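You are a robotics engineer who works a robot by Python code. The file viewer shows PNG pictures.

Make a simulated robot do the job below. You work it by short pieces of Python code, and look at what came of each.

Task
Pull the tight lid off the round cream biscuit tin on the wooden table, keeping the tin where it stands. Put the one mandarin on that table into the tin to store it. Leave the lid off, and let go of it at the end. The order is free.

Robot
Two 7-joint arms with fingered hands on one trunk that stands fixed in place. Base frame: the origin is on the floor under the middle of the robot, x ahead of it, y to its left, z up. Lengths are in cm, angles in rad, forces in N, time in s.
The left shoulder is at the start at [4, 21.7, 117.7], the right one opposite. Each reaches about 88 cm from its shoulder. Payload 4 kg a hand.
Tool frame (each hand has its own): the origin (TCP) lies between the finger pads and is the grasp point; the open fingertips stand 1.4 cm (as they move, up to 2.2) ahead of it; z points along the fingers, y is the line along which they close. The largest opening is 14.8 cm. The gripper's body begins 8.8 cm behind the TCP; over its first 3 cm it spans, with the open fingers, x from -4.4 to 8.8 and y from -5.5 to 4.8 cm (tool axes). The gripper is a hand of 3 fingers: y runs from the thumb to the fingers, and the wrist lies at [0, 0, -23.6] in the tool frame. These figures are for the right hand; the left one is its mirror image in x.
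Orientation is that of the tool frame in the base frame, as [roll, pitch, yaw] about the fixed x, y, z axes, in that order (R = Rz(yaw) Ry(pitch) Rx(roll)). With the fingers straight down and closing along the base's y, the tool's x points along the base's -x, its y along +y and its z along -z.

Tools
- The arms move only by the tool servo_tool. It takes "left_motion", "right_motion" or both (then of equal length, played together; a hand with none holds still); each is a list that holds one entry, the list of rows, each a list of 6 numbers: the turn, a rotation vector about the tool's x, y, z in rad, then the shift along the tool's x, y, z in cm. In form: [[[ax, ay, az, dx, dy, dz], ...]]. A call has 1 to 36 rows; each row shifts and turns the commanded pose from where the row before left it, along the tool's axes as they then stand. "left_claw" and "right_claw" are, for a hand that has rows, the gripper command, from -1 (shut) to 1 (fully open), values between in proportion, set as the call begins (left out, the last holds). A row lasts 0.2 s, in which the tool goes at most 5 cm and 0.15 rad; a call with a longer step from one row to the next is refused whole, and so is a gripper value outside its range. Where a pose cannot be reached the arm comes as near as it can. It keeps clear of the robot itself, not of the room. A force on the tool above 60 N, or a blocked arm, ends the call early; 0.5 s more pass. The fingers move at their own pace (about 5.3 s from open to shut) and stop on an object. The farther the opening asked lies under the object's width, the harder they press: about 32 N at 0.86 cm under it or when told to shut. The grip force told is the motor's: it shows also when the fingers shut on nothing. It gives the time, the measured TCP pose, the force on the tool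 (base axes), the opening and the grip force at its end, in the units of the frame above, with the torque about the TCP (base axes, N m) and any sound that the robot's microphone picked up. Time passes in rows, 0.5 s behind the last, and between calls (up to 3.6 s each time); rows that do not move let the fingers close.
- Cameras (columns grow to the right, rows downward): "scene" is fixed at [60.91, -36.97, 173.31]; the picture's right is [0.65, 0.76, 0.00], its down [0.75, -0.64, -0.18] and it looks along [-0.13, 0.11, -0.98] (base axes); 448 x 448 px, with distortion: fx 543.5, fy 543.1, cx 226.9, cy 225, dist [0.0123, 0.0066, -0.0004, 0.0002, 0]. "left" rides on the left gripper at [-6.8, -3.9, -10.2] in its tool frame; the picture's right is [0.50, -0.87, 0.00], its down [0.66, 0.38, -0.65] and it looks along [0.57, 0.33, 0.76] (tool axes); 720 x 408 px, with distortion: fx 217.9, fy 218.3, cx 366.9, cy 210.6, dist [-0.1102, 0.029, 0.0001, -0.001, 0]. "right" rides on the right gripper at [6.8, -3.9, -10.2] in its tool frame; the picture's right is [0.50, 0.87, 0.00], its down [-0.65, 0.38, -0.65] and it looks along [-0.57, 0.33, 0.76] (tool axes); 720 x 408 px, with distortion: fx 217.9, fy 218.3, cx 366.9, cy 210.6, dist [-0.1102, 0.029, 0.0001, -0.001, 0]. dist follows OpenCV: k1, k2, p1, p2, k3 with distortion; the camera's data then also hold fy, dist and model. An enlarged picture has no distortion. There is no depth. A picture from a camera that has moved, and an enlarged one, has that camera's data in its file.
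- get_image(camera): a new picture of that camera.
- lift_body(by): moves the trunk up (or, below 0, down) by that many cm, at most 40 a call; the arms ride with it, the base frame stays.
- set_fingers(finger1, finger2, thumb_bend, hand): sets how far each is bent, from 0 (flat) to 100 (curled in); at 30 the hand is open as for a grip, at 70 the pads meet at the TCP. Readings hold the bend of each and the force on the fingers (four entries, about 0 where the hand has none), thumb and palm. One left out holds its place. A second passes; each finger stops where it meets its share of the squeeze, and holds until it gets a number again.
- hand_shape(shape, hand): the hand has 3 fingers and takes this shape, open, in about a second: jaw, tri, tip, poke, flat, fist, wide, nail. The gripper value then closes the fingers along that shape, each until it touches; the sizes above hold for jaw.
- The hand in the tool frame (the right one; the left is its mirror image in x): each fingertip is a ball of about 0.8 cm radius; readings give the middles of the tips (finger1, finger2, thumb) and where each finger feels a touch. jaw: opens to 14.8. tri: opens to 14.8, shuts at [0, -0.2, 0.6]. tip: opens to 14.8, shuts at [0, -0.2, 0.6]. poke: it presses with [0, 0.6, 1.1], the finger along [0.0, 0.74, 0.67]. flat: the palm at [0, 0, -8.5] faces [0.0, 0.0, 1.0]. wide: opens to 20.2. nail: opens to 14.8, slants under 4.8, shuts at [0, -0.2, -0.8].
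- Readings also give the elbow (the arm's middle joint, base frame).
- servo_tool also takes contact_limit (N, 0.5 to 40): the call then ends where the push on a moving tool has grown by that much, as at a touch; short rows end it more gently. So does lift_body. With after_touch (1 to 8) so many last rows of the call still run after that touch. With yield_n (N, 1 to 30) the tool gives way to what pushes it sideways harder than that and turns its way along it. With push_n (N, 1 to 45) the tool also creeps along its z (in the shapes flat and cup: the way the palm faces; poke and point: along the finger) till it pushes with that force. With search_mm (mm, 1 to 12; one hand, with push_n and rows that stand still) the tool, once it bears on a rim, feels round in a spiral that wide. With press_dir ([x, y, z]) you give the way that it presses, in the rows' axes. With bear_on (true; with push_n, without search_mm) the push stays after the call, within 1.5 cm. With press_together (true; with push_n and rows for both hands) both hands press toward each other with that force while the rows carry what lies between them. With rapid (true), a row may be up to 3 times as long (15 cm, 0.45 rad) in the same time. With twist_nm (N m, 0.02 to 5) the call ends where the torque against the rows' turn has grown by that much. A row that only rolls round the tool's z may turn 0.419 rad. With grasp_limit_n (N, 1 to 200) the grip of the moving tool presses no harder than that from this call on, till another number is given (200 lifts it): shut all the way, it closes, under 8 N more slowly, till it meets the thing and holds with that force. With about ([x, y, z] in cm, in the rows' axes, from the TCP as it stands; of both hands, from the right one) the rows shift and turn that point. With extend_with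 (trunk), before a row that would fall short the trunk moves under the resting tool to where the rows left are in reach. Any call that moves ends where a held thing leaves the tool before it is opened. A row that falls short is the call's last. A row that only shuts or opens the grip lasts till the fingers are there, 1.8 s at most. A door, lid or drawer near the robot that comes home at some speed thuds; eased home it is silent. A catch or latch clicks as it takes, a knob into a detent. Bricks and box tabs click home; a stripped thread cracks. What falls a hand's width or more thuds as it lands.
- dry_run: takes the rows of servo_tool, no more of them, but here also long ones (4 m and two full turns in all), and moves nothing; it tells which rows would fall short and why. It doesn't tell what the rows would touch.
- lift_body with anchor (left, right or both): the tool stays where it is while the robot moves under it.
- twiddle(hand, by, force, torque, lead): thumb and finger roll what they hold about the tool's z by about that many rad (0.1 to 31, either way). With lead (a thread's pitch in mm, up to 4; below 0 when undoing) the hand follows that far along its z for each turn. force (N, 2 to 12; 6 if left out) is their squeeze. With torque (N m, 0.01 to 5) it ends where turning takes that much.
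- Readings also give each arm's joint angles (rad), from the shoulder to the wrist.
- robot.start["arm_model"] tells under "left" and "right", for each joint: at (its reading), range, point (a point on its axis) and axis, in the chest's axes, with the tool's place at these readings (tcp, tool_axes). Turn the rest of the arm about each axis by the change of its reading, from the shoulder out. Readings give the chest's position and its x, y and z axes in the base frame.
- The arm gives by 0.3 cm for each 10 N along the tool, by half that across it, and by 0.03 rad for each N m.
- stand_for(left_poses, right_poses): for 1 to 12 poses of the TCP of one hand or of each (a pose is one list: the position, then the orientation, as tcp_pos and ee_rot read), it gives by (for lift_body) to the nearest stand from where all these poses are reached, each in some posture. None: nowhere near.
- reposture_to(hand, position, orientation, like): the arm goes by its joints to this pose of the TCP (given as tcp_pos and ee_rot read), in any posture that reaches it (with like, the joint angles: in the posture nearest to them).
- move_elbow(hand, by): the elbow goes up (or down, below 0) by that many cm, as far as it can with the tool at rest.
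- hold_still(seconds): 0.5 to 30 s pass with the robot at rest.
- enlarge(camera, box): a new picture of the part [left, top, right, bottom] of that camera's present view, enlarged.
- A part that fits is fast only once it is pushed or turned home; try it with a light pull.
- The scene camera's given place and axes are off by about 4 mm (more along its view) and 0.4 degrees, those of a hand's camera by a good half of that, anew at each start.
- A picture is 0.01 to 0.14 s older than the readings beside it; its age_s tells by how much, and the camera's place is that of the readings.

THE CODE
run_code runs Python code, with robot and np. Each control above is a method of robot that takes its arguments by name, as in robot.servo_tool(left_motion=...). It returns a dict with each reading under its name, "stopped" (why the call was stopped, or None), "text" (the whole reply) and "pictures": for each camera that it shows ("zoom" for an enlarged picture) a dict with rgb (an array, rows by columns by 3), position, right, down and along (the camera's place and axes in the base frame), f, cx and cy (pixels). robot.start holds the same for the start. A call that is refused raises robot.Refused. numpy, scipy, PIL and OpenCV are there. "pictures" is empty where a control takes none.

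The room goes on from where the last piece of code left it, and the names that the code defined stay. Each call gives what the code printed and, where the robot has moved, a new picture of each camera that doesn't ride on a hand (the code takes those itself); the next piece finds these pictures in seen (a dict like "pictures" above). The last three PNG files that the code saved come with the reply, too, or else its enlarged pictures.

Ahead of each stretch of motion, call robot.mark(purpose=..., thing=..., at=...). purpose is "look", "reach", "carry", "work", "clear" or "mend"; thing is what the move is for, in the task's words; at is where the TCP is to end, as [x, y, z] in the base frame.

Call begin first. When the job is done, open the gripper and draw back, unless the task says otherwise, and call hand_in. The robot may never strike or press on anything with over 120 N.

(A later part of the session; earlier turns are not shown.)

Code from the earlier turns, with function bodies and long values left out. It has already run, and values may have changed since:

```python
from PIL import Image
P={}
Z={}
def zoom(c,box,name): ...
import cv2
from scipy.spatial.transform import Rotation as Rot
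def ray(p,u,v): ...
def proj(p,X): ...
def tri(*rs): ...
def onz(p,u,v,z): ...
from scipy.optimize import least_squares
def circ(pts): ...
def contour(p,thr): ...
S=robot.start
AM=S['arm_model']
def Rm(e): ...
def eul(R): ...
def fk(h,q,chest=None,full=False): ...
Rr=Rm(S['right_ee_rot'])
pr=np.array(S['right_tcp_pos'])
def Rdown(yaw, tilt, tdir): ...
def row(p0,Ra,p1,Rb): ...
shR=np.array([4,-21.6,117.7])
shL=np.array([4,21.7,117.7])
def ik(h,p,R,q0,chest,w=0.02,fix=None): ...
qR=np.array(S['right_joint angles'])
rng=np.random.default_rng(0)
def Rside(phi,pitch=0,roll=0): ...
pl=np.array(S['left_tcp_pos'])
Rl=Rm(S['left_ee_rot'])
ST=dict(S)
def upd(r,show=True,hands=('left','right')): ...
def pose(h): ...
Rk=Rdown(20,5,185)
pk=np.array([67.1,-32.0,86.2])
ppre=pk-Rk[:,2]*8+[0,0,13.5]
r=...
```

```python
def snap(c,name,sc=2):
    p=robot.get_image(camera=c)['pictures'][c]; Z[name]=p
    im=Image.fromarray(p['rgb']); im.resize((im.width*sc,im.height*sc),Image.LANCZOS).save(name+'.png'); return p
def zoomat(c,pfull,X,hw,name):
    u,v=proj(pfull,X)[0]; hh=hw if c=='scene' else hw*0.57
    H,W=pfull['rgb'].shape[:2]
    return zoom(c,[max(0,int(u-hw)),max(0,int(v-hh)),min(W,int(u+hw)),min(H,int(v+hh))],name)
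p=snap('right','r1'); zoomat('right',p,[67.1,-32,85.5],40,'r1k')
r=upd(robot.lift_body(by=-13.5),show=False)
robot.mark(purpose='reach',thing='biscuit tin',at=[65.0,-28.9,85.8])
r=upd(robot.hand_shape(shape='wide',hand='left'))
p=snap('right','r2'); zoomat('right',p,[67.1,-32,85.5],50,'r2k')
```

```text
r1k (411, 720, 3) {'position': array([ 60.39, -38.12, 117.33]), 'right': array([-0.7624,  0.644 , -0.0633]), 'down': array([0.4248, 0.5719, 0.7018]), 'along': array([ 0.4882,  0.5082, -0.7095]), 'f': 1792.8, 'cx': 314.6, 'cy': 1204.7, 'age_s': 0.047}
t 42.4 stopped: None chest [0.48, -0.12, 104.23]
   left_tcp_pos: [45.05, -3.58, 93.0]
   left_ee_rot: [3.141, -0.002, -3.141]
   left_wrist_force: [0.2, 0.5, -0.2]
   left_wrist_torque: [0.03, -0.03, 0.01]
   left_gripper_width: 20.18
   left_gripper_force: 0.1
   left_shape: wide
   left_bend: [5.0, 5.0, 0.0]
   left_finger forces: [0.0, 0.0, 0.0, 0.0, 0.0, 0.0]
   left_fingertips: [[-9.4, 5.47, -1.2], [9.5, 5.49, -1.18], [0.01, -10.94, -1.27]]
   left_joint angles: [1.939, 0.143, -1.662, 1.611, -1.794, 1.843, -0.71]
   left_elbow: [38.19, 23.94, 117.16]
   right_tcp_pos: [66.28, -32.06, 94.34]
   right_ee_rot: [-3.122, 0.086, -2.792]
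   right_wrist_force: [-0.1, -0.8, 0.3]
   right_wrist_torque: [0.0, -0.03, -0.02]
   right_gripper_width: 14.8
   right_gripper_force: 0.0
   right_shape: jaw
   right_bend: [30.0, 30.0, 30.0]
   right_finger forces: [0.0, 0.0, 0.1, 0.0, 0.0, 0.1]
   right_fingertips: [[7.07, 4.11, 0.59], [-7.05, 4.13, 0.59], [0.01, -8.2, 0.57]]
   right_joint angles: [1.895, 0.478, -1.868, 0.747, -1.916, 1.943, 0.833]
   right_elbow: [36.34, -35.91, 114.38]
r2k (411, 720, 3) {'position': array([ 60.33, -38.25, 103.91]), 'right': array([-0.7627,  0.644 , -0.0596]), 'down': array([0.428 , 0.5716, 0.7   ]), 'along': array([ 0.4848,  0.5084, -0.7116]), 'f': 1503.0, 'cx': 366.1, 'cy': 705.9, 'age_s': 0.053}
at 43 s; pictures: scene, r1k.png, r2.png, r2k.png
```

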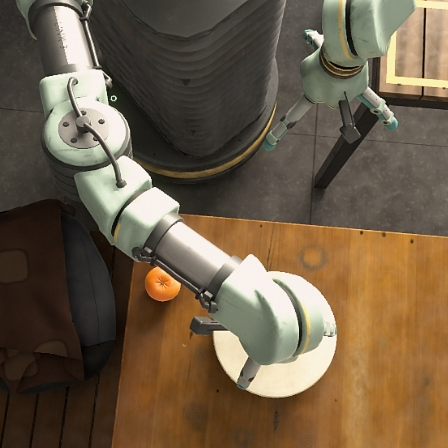

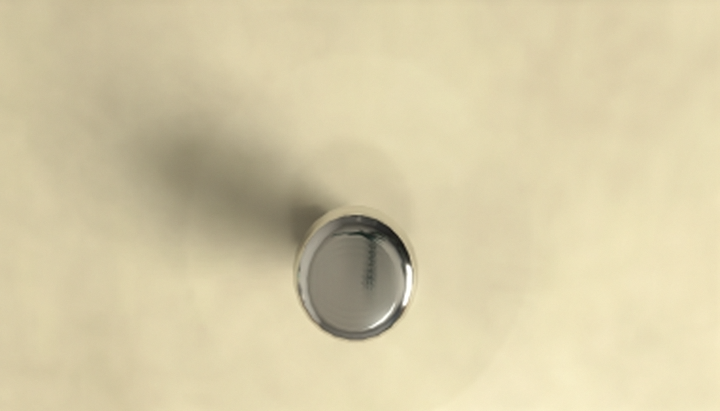

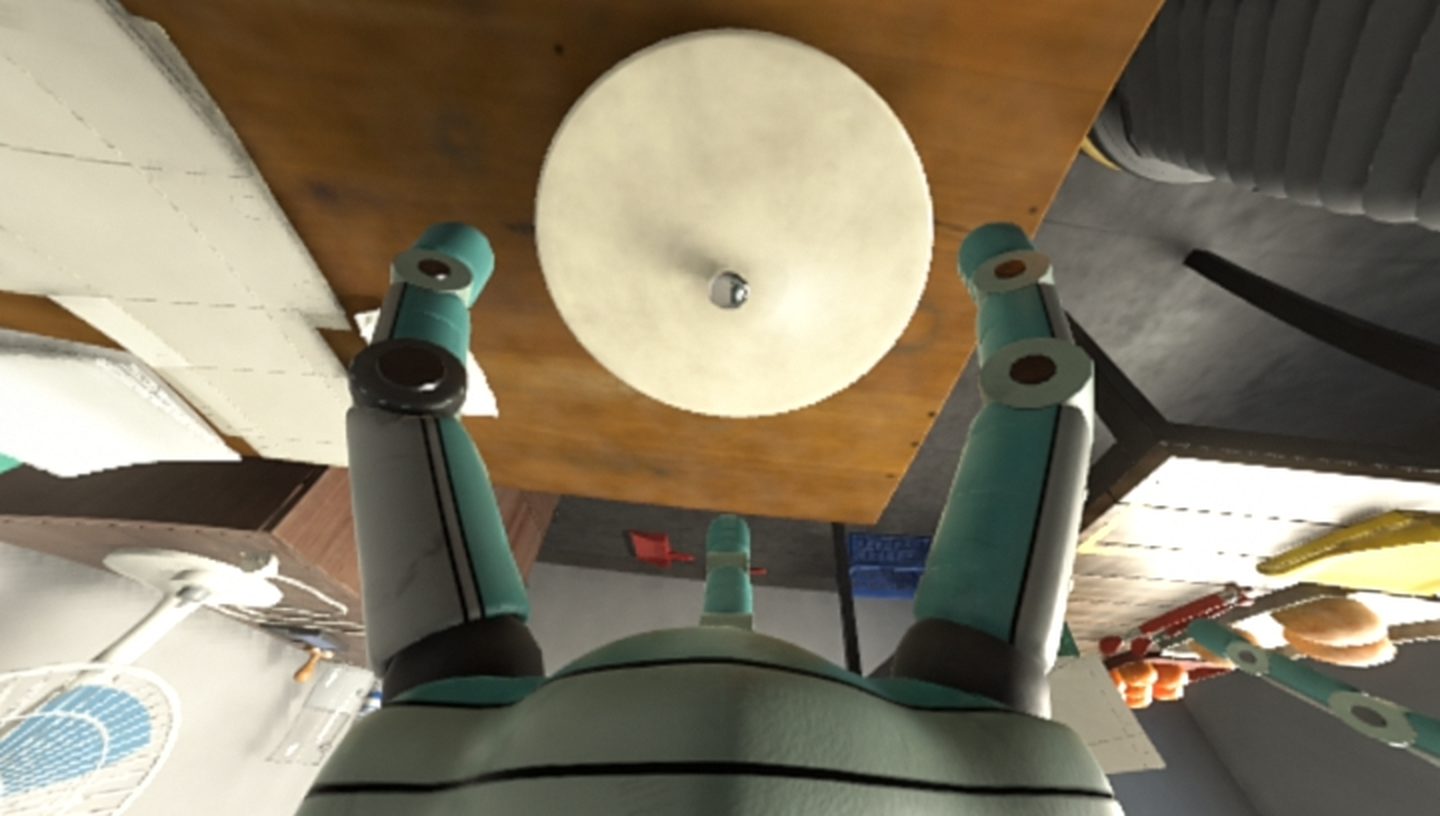

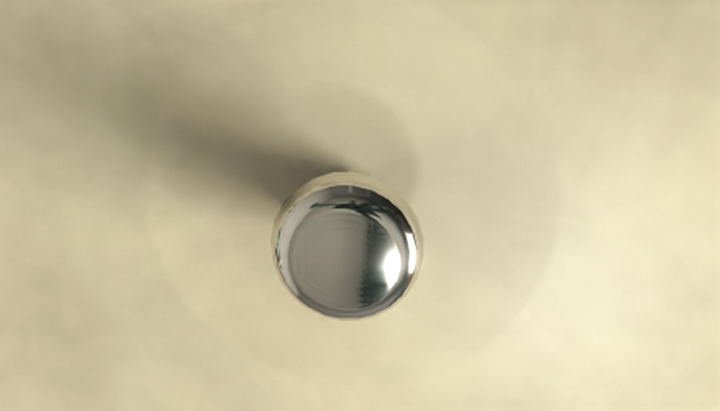

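```python
a=ray(Z['r_knob'],357,226); b=ray(Z['r1k'],353,281); c=ray(Z['r2k'],346,259); s=ray(Z['s_tin'],226.5,217.5)
print(tri(a,b,c),tri(a,c),tri(b,c),tri(a,b,c,s),tri(c,s))
def cont_at(p,thr,uv):
    a=p['rgb'].astype(int); m=(a[...,2]>thr).astype(np.uint8)
    cs,_=cv2.findContours(m,cv2.RETR_EXTERNAL,cv2.CHAIN_APPROX_NONE)
    return [c for c in cs if cv2.pointPolygonTest(c,(float(uv[0]),float(uv[1])),False)>0][0][:,0]
c2=cont_at(Z['r2'],100,(365,100))[::6]
for z in [83.5,84,84.3,84.6]:
    print(z,circ([onz(Z['r2'],u,v,z) for u,v in c2]))
print('dot',tri(ray(Z['r2'],279.5,24.5),ray(Z['r_tin'],153,104.5),ray(Z['s_tin'],52,391)))
print('dot2',tri(ray(Z['r2'],516,105.3),ray(Z['r_tin'],644,70),ray(P['scene'],261,226)))
def uv(X): d=np.array(X)[:2]-[35.5,-36]; return np.array([d[0]+d[1],d[0]-d[1]]).round(1)*0.7071
for q in [(65,0),(120,65),(176,162)]: X=onz(Z['r2'],*q,76.5); print('paper',X.round(1),uv(X))
for q in [(250,206),(283,250),(148,208),(100,168),(46,187)]: X=onz(P['right'],*q,76.5); print('paper0',X.round(1),uv(X))
Image.fromarray(Z['r1']['rgb']).resize((1440,816),Image.LANCZOS).save('r1.png')
print('other table corner',tri(ray(P['left'],288,127),ray(Z['r2'],582,214)))
p=snap('left','l1')
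```

```text
(array([ 67.93, -31.37,  85.14]), [0.07, 0.09, 0.15]) (array([ 67.66, -31.58,  85.53]), [0.07, 0.07]) (array([ 68.27, -31.08,  84.  ]), [0.03, 0.03]) (array([ 67.37, -31.85,  86.16]), [0.21, 0.47, 0.07, 0.39]) (array([ 67.08, -32.21,  87.06]), [0.01, 0.01])
83.5 (array([ 67.79, -31.56,   9.74]), np.float64(0.12))
84 (array([ 67.61, -31.72,   9.5 ]), np.float64(0.12))
84.3 (array([ 67.5 , -31.82,   9.36]), np.float64(0.12))
84.6 (array([ 67.39, -31.92,   9.22]), np.float64(0.12))
dot (array([ 68.98, -45.15,  75.61]), [0.52, 0.17, 0.66])
dot2 (array([ 52.18, -20.83,  75.51]), [0.5, 0.17, 0.49])
paper [ 84.1 -59.1  76.5] [18.10176 50.69907]
paper [ 87.1 -55.5  76.5] [22.69791 50.2041 ]
paper [ 97.1 -46.2  76.5] [36.34494 50.76978]
paper0 [ 84.5 -60.2  76.5] [17.53608 51.75972]
paper0 [ 98.3 -47.2  76.5] [36.48636 52.25469]
paper0 [100.8 -87.3  76.5] [ 9.8994  82.37715]
paper0 [ 91.2 -96.7  76.5] [-3.5355  82.23573]
paper0 [ 105.2 -109.4   76.5] [ -2.68698 101.18601]
other table corner (array([45.8 , 15.5 , 70.29]), [0.36, 0.36])
at 47 s; pictures: r1.png, l1.png
```

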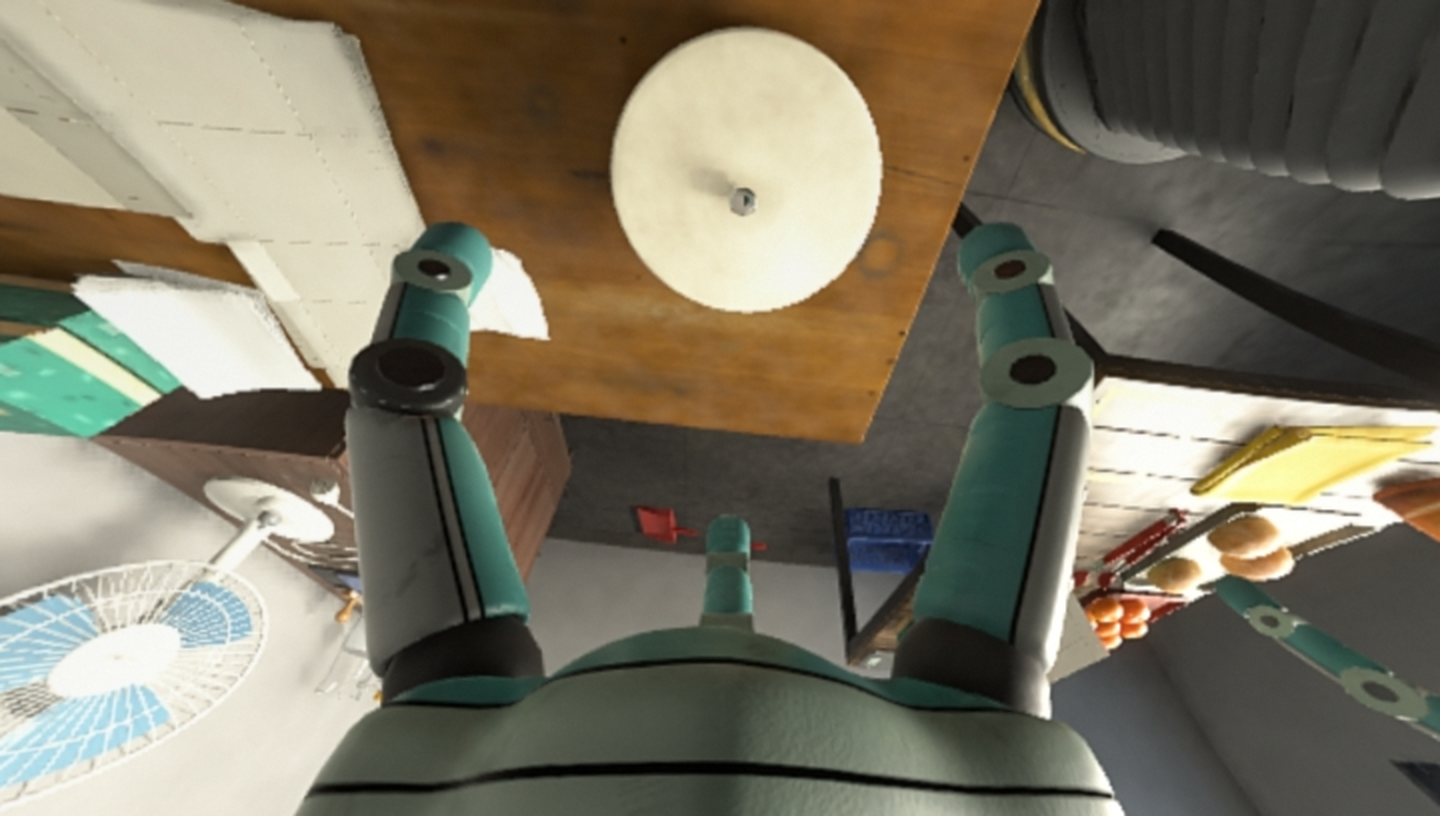

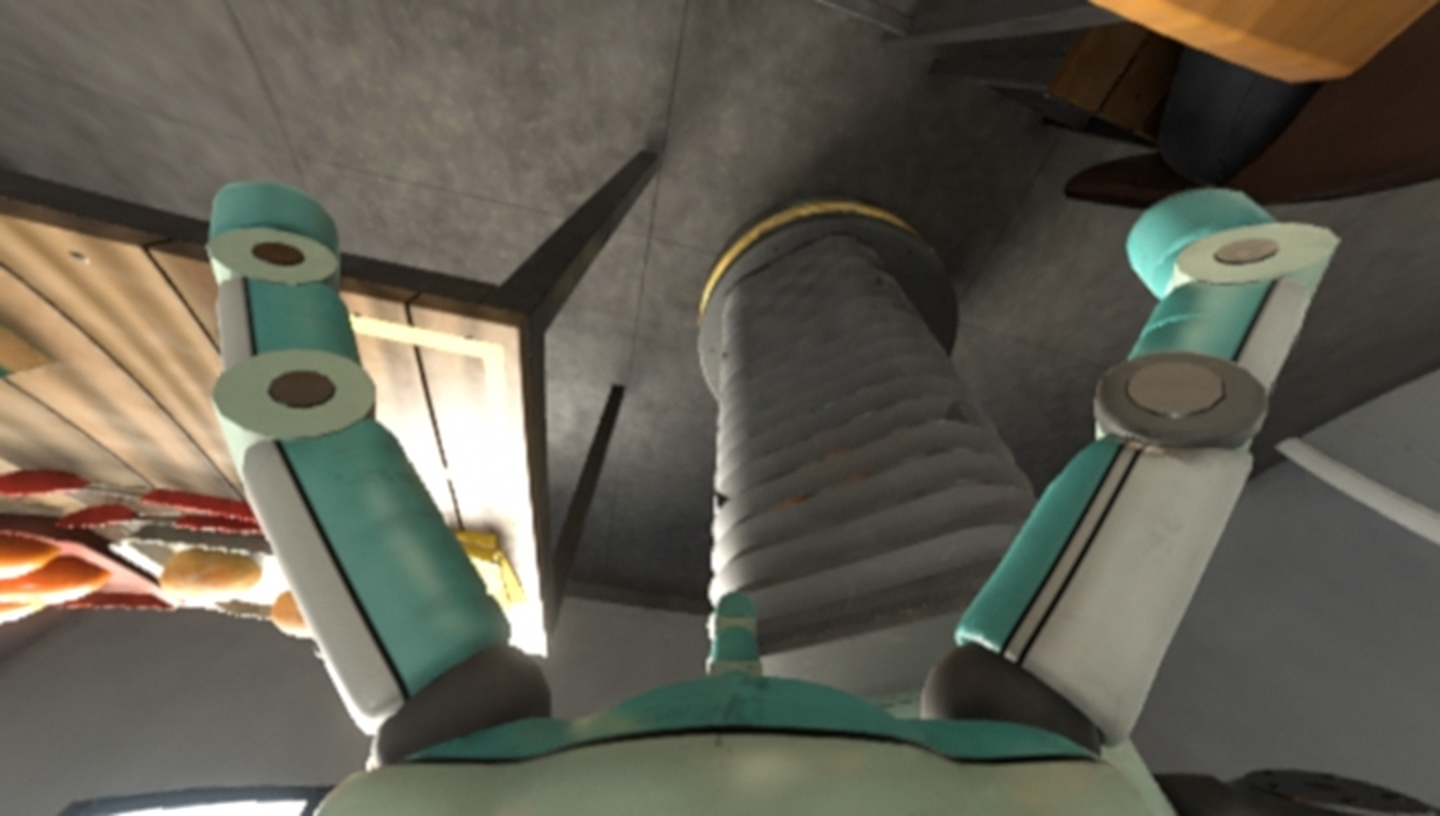

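```python
from scipy.spatial.transform import Slerp
from scipy.interpolate import PchipInterpolator
def plan(h,wps,n=None,vmax=3.5,wmax=0.13,start=None,ease=True):
    p0,Ra=start if start else pose(h)
    ps=[p0]+[np.array(w[0],float) for w in wps]; Rs=[Ra]
    for w in wps: Rs.append(Rs[-1] if w[1] is None else w[1])
    L=[max(np.linalg.norm(ps[i+1]-ps[i])/vmax,Rot.from_matrix(Rs[i].T@Rs[i+1]).magnitude()/wmax,1e-3) for i in range(len(wps))]
    T=np.r_[0,np.cumsum(L)]
    if n is None: n=max(2,int(np.ceil(T[-1]))+(2 if ease else 0))
    v=np.ones(n)
    if ease and n>=5: v[0]=v[-1]=0.35; v[1]=v[-2]=0.7
    s=np.clip(np.r_[0,np.cumsum(v)]/v.sum()*T[-1],0,T[-1])
    PP=PchipInterpolator(T,np.array(ps))(s); RR=Slerp(T,Rot.from_matrix(np.array(Rs)))(s).as_matrix()
    return [row(PP[i],RR[i],PP[i+1],RR[i+1]) for i in range(n)],PP,RR
def claw(w): return 2*w/14.8-1
C=np.array([67.55,-31.65])
phi=125; eL=np.array([np.cos(np.radians(phi)),np.sin(np.radians(phi)),0])
RL=Rside(phi,10); tipmid=np.array([0.05,5.48,-1.19])
def left_at(back,ztip,R=RL): return np.r_[C,ztip]+eL*back-R@tipmid
pL=left_at(9.0,80.6)
rl,PP,RR=plan('left',[(pL,RL)])
tips=np.array(ST['left_fingertips'])
for p_,R_ in list(zip(PP,RR))[::3]+[(PP[-1],RR[-1])]: print((tips@R_.T+p_).round(0).tolist(),(p_-23.6*R_[:,2]).round(0))
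pk=np.r_[C,85.5]
rr,_,_=plan('right',[(pk-Rk[:,2]*3.2,Rk)],n=len(rl))
d=robot.dry_run(left_motion=[rl],right_motion=[rr]); print(len(rl),d['text'])
if 'short' not in d['text']:
    robot.mark(purpose='reach',thing='biscuit tin and its lid',at=left_at(4,80.3).round(1).tolist())
    r=upd(robot.servo_tool(left_motion=[rl],right_motion=[rr],right_claw=claw(4.2)))
    p=snap('left','l2'); zoomat('left',p,[*C,85.5],45,'l2k')
    p=snap('right','r3')
```

```text
[[54.0, 2.0, 94.0], [36.0, 2.0, 94.0], [45.0, -15.0, 94.0]] [ 45.  -4. 117.]
[[56.0, -0.0, 93.0], [38.0, -1.0, 91.0], [48.0, -17.0, 96.0]] [ 46.  -1. 115.]
[[59.0, -4.0, 90.0], [41.0, -7.0, 88.0], [52.0, -19.0, 98.0]] [ 46.   2. 110.]
[[62.0, -8.0, 87.0], [45.0, -14.0, 84.0], [55.0, -20.0, 99.0]] [ 46.   3. 103.]
[[65.0, -12.0, 84.0], [49.0, -20.0, 82.0], [58.0, -21.0, 99.0]] [47.  1. 95.]
[[69.0, -17.0, 81.0], [53.0, -27.0, 81.0], [60.0, -22.0, 98.0]] [49. -3. 85.]
[[70.0, -19.0, 81.0], [55.0, -30.0, 81.0], [61.0, -22.0, 97.0]] [49. -5. 82.]
17 every row is in reach
left fingertips at the last pose, as now bent (base frame): [[70.2, -18.6, 80.7], [54.6, -29.4, 80.7], [60.7, -21.6, 96.7]]
right fingertips at the last pose, as now bent (base frame): [[59.4, -30.2, 87.3], [72.7, -25.4, 88.5], [70.3, -39.4, 88.2]]
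t 55.5 stopped: None chest [0.48, -0.14, 104.2]
   left_tcp_pos: [62.44, -24.11, 86.16]
   left_ee_rot: [-1.395, 0.002, -2.534]
   left_wrist_force: [-0.2, -0.5, 0.0]
   left_wrist_torque: [0.02, 0.03, 0.02]
   left_gripper_width: 19.99
   left_gripper_force: 0.0
   left_shape: wide
   left_bend: [5.0, 4.0, 0.0]
   left_finger forces: [0.1, 0.0, 0.1, 0.1, 0.0, 0.0]
   left_fingertips: [[-9.4, 5.47, -1.2], [9.5, 5.49, -1.18], [-0.01, -10.78, -1.35]]
   left_joint angles: [0.815, -0.059, -1.011, 1.211, -2.417, -0.03, -0.07]
   left_elbow: [31.74, 17.03, 80.63]
   right_tcp_pos: [67.37, -31.66, 88.57]
   right_ee_rot: [-3.119, 0.077, -2.791]
   right_wrist_force: [0.3, -0.2, 0.1]
   right_wrist_torque: [0.02, 0.0, 0.0]
   right_gripper_width: 4.15
   right_gripper_force: 0.1
   right_shape: jaw
   right_bend: [59.0, 59.0, 59.0]
   right_finger forces: [0.0, 0.0, 0.1, 0.1, 0.0, 0.0]
   right_fingertips: [[2.49, 1.52, 0.6], [-2.47, 1.51, 0.57], [0.0, -2.87, 0.53]]
   right_joint angles: [1.791, 0.464, -1.841, 0.726, -1.913, 1.843, 0.88]
   right_elbow: [37.26, -35.75, 111.2]
   left joints allow a turn about the tool's z of: [3.316, -3.665]
   right joints allow a turn about the tool's z of: [2.269, -3.84]
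l2k (411, 720, 3) {'position': array([ 61.72, -11.59,  88.43]), 'right': array([-0.4986, -0.1621,  0.8516]), 'down': array([-0.8668,  0.1005, -0.4883]), 'along': array([-0.0065, -0.9816, -0.1907]), 'f': 1686.1, 'cx': 550.7, 'cy': 687.4, 'age_s': 0.027}
at 57 s; pictures: scene, l2.png, l2k.png, r3.png
```

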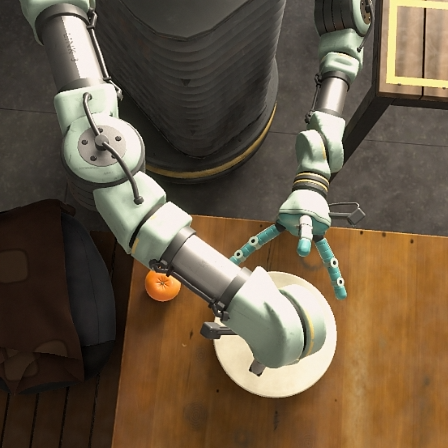

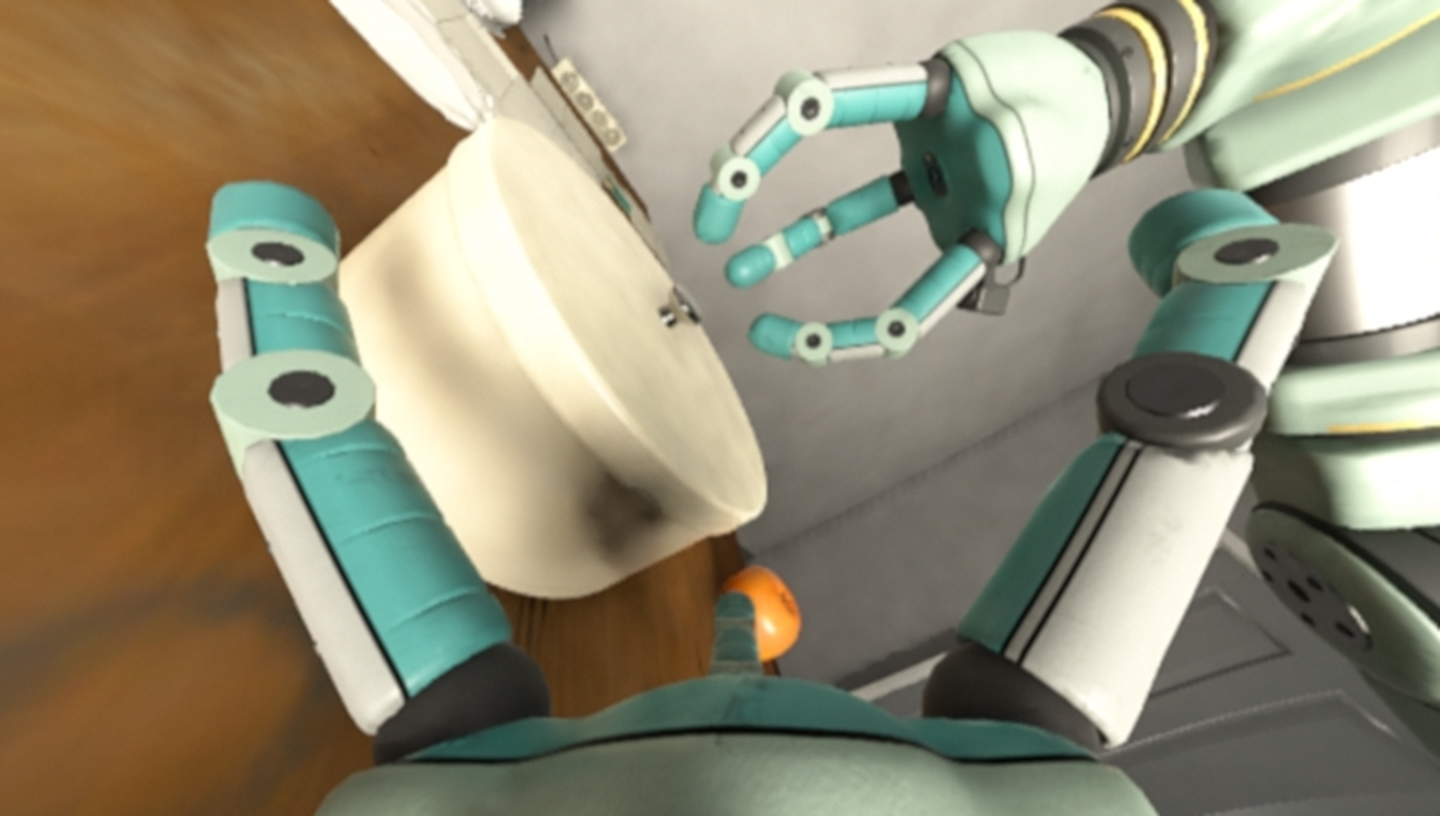

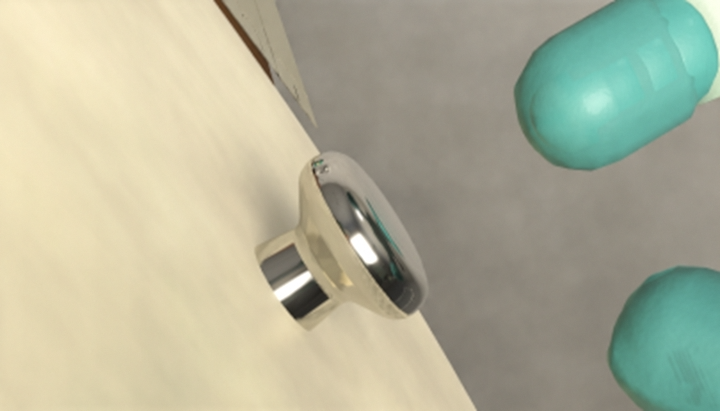

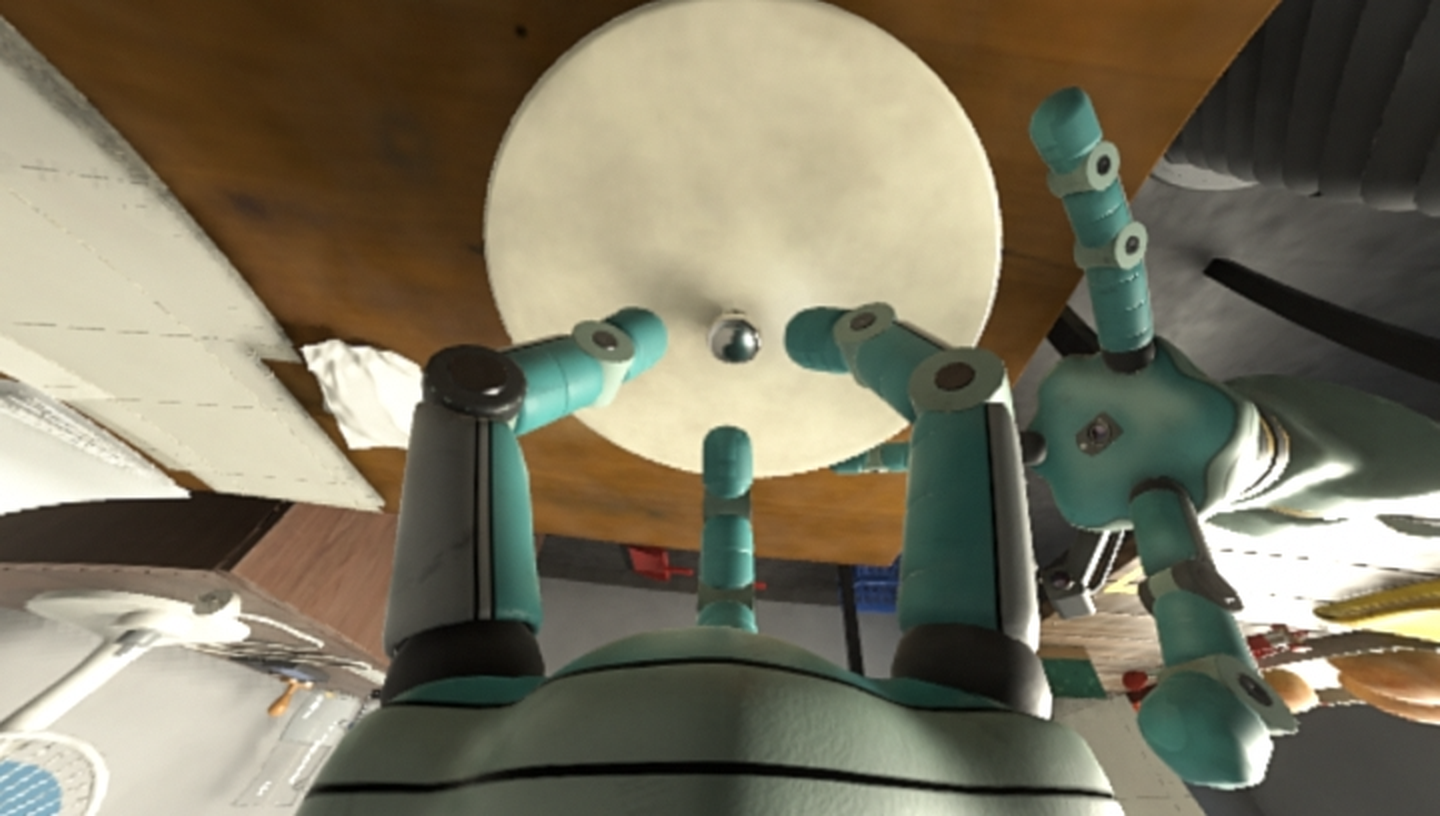

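```python
zoomat('right',Z['r3'],[*C,85.3],60,'r3k')
lt=ray(Z['l2k'],377,226); lb=ray(Z['l2k'],286,287)
print('top',tri(lt,c),tri(lt,ray(Z['r3'],367.5,171)),tri(lt,a,b,c,ray(Z['r3'],367.5,171)))
K=tri(lt,c,ray(Z['r3'],367.5,171))[0]
def onvert(rr,xy):
    o,d=rr; t=((np.array(xy)-o[:2])@d[:2])/(d[:2]@d[:2]); return (o+t*d).round(2)
print('K',K,'base',onvert(lb,K[:2]),'equator',onvert(ray(Z['l2k'],315,155),K[:2]),onvert(ray(Z['l2k'],412,315),K[:2]))
pR,RR_=pose('right'); tR=np.array(ST['right_fingertips'])@RR_.T+pR; print('right tips',tR.round(2)); print(proj(Z['l2k'],tR).round(0),(2*proj(Z['l2'],tR)).round(0))
def overlay(p,name,circs,sc=2):
    im=np.array(Image.fromarray(p['rgb']).resize((p['rgb'].shape[1]*sc,p['rgb'].shape[0]*sc),Image.LANCZOS))
    for (x,y,z,rad,col) in circs:
        t=np.linspace(0,2*np.pi,90); X=np.stack([x+rad*np.cos(t),y+rad*np.sin(t),z+0*t],1)
        X=X[(X-p['position'])@p['along']>1]
        for u,v in proj(p,X):
            if abs(u)<3000 and abs(v)<3000: cv2.circle(im,(int(round((u+.5)*sc-.5)),int(round((v+.5)*sc-.5))),1,col,-1)
    Image.fromarray(im).save(name+'.png')
cc=[(*K[:2],83.6,9.7,(255,0,0)),(*K[:2],82.3,9.7,(0,0,255)),(*K[:2],75.5,9.5,(0,255,0))]
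overlay(Z['l2'],'o1',cc); overlay(Z['r_tin'],'o2',cc)
def side(rr,xy): o,d=rr; return round(float(np.cross(d[:2],np.array(xy)-o[:2])/np.linalg.norm(d[:2])),2)
print('wall',[side(ray(Z['l2'],u/2,v/2),K[:2]) for u,v in [(400,209),(440,171),(640,571),(700,541)]],'lid',[side(ray(Z['l2'],u/2,v/2),K[:2]) for u,v in [(465,139),(745,523)]])
```

```text
r3k (411, 720, 3) {'position': array([ 61.62, -37.72,  98.52]), 'right': array([-0.7634,  0.6433, -0.0583]), 'down': array([0.4316, 0.5752, 0.6948]), 'along': array([ 0.4805,  0.5053, -0.7168]), 'f': 1276.8, 'cx': 352.7, 'cy': 472.0, 'age_s': 0.026}
top (array([ 67.55, -31.7 ,  85.54]), [0.12, 0.12]) (array([ 67.57, -31.62,  85.59]), [0.17, 0.17]) (array([ 67.66, -31.55,  85.57]), [0.27, 0.05, 0.26, 0.11, 0.08])
K [ 67.6  -31.65  85.59] base [ 67.42 -31.7   84.15] equator [ 68.44 -31.36  85.33] [ 66.36 -31.93  85.29]
right tips [[ 64.57 -31.08  87.75]
 [ 69.21 -29.39  88.16]
 [ 68.39 -34.35  88.11]]
[[652. 329.]
 [446. -99.]
 [557.  91.]] [[760. 329.]
 [707. 222.]
 [735. 269.]]
wall [-9.67, -9.72, 10.05, 10.06] lid [-9.93, 10.26]
at 60 s; pictures: r3k.png, o1.png, o2.png
```

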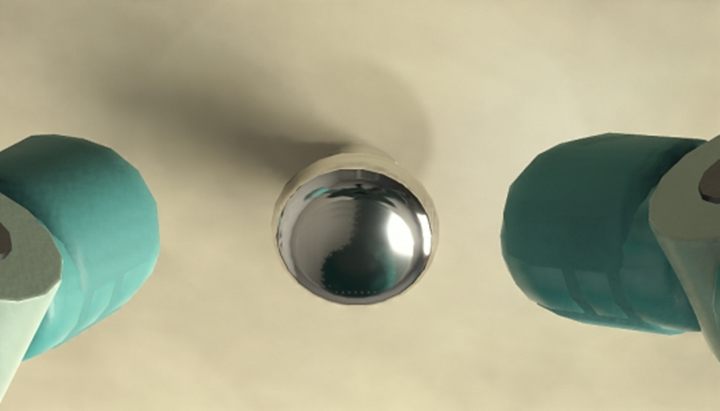

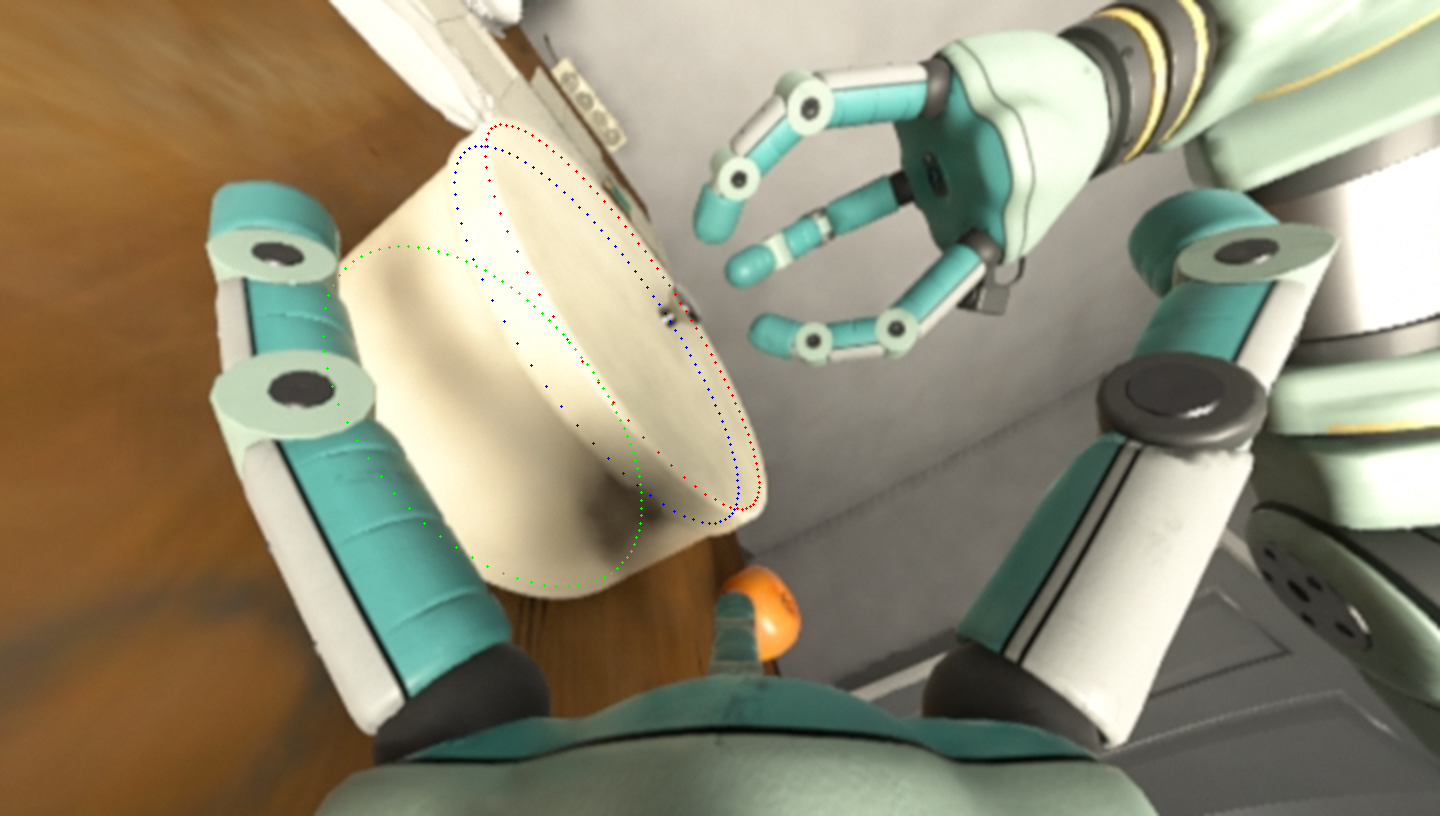

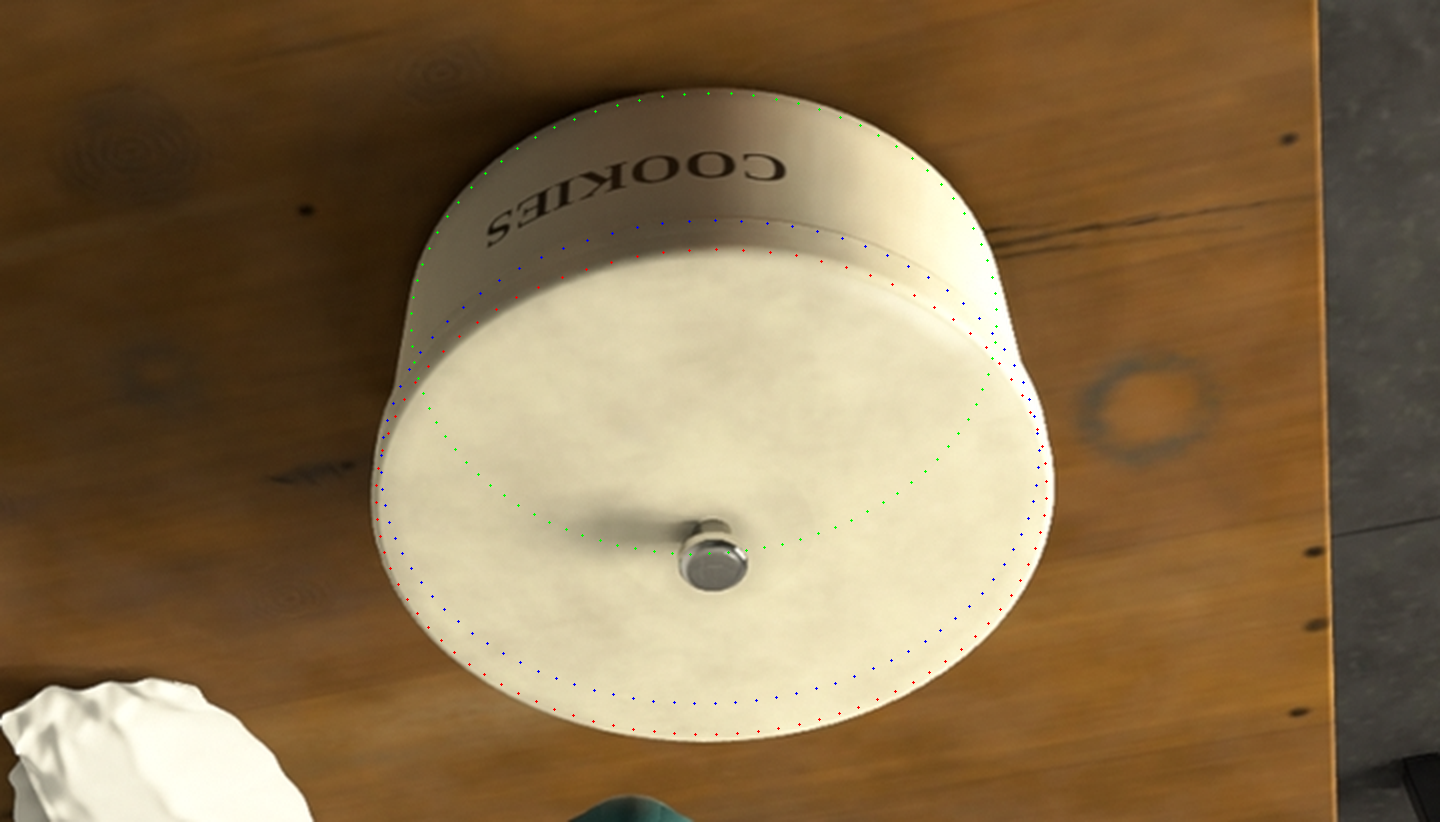

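```python
print('knob by r3k',onz(Z['r3k'],354,243,85.6).round(2),onz(Z['r3k'],354,229,85.25).round(2)); print('tips in r3k',proj(Z['r3k'],tR).round(0),(2*proj(Z['r3'],tR)).round(0))
r=upd(robot.set_fingers(finger1=0,finger2=0,thumb_bend=0,hand='left'),hands=('left',))
```

```text
knob by r3k [ 67.8  -31.54  85.6 ] [ 67.83 -31.52  85.25]
tips in r3k [[623. 227.]
 [366. 544.]
 [106. 228.]] [[825. 338.]
 [739. 446.]
 [650. 338.]]
t 65.0 stopped: None chest [0.48, -0.15, 104.2]
   left_tcp_pos: [62.44, -24.13, 86.16]
   left_ee_rot: [-1.395, 0.002, -2.534]
   left_wrist_force: [-0.5, 0.0, 0.8]
   left_mean force: [0.21, -0.04, -0.34]
   left_wrist_torque: [-0.03, 0.03, 0.01]
   left_gripper_width: 17.81
   left_gripper_force: 0.1
   left_shape: fingers
   left_bend: [3.0, 3.0, 2.0]
   left_finger forces: [0.1, 0.0, 0.0, 0.0, 0.1, 0.0]
   left_fingertips: [[-9.56, 5.5, -1.38], [9.6, 5.59, -1.2], [-0.03, -11.19, -1.36]]
   left_joint angles: [0.815, -0.059, -1.012, 1.211, -2.417, -0.031, -0.068]
   left_elbow: [31.74, 17.03, 80.63]
at 65 s; pictures: scene
```

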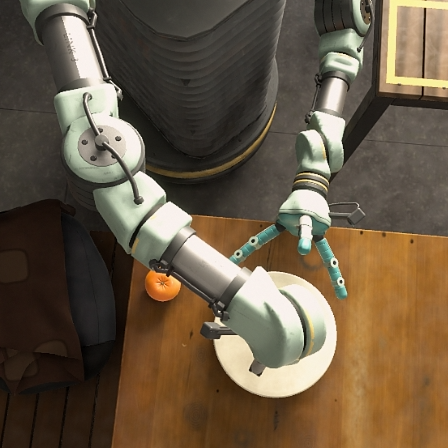

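```python
C=np.array([67.56,-31.35]); tipmid=np.array([0.02,5.55,-1.29])
RL=Rside(phi,11); Rk=Rdown(20,5,205)
pk=np.r_[C,84.9]-Rk[:,2]*0.6
rr,_,_=plan('right',[(pk+[0,0,0.5],Rk)],n=8)
rr+= [[0,0,0,*(Rk.T@[0,0,-0.1])] for _ in range(9)]
rl,_,_=plan('left',[(left_at(5.3,79.6,RL),RL)],n=11); rl+=[[0]*6]*(len(rr)-len(rl))
d=robot.dry_run(left_motion=[rl],right_motion=[rr]); print(d['text'])
if 'short' not in d['text']:
    robot.mark(purpose='reach',thing='knob of the lid',at=pk.round(1).tolist())
    r=upd(robot.servo_tool(left_motion=[rl],right_motion=[rr],contact_limit=2.5))
    for h in ['left','right']:
        p_,R_=pose(h); print(h,(np.array(ST[h+'_fingertips'])@R_.T+p_).round(2))
    p=snap('left','l3'); zoomat('left',p,[*C,85.2],70,'l3k'); p=snap('right','r4')
```

```text
every row is in reach
left fingertips at the last pose, as now bent (base frame): [[72.5, -21.5, 79.8], [56.8, -32.6, 79.7], [62.7, -24.3, 96.2]]
right fingertips at the last pose, as now bent (base frame): [[64.7, -30.8, 84.3], [69.4, -29.1, 84.8], [68.6, -34.1, 84.5]]
t 72.5 stopped: stopped in row 15 (right hand): the force on the tool changed by as much as was asked; the commanded pose now lies on the row's line, as far along as the tool got chest [0.49, -0.16, 104.2]
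   left_tcp_pos: [64.86, -27.34, 85.49]
   left_ee_rot: [-1.377, -0.001, -2.526]
   left_wrist_force: [0.7, 0.2, 1.2]
   left_wrist_torque: [0.04, -0.01, 0.03]
   left_gripper_width: 17.81
   left_gripper_force: 0.1
   left_shape: fingers
   left_bend: [3.0, 3.0, 2.0]
   left_finger forces: [0.0, 0.0, 0.1, 0.0, 0.1, 0.1]
   left_fingertips: [[-9.56, 5.5, -1.38], [9.6, 5.59, -1.2], [-0.03, -11.19, -1.36]]
   left_joint angles: [0.93, -0.159, -1.143, 0.93, -2.332, -0.25, 0.075]
   left_elbow: [33.41, 13.22, 83.98]
   right_tcp_pos: [67.57, -31.37, 85.68]
   right_ee_rot: [3.137, 0.092, -2.794]
   right_wrist_force: [0.2, 1.2, 0.7]
   right_wrist_torque: [0.0, 0.0, -0.01]
   right_gripper_width: 4.19
   right_gripper_force: 0.1
   right_shape: jaw
   right_bend: [59.0, 59.0, 59.0]
   right_finger forces: [0.5, 0.0, 0.0, 0.0, 0.1, 0.0]
   right_fingertips: [[2.49, 1.52, 0.6], [-2.47, 1.51, 0.57], [0.0, -2.87, 0.53]]
   right_touch: [[2.56, 1.01, 1.45], -, -]
   right_joint angles: [1.735, 0.487, -1.806, 0.761, -1.897, 1.775, 0.927]
   right_elbow: [37.23, -36.32, 108.84]
   left joints allow a turn about the tool's z of: [3.491, -3.142]
   right joints allow a turn about the tool's z of: [2.094, -3.84]
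   stopped in row 15 (right hand): the force on the tool changed by as much as was asked; the commanded pose now lies on the row's line, as far along as the tool got
left [[ 72.49 -21.58  79.82]
 [ 56.96 -32.8   79.78]
 [ 62.88 -24.47  96.21]]
right [[ 64.77 -30.76  84.86]
 [ 69.42 -29.09  85.35]
 [ 68.59 -34.05  85.14]]
l3k (411, 720, 3) {'position': array([ 64.14, -14.69,  87.45]), 'right': array([-0.5033, -0.1519,  0.8507]), 'down': array([-0.8641,  0.0877, -0.4956]), 'along': array([ 7.000e-04, -9.845e-01, -1.753e-01]), 'f': 1084.7, 'cx': 437.4, 'cy': 429.2, 'age_s': 0.055}
at 74 s; pictures: scene, l3.png, l3k.png, r4.png
```

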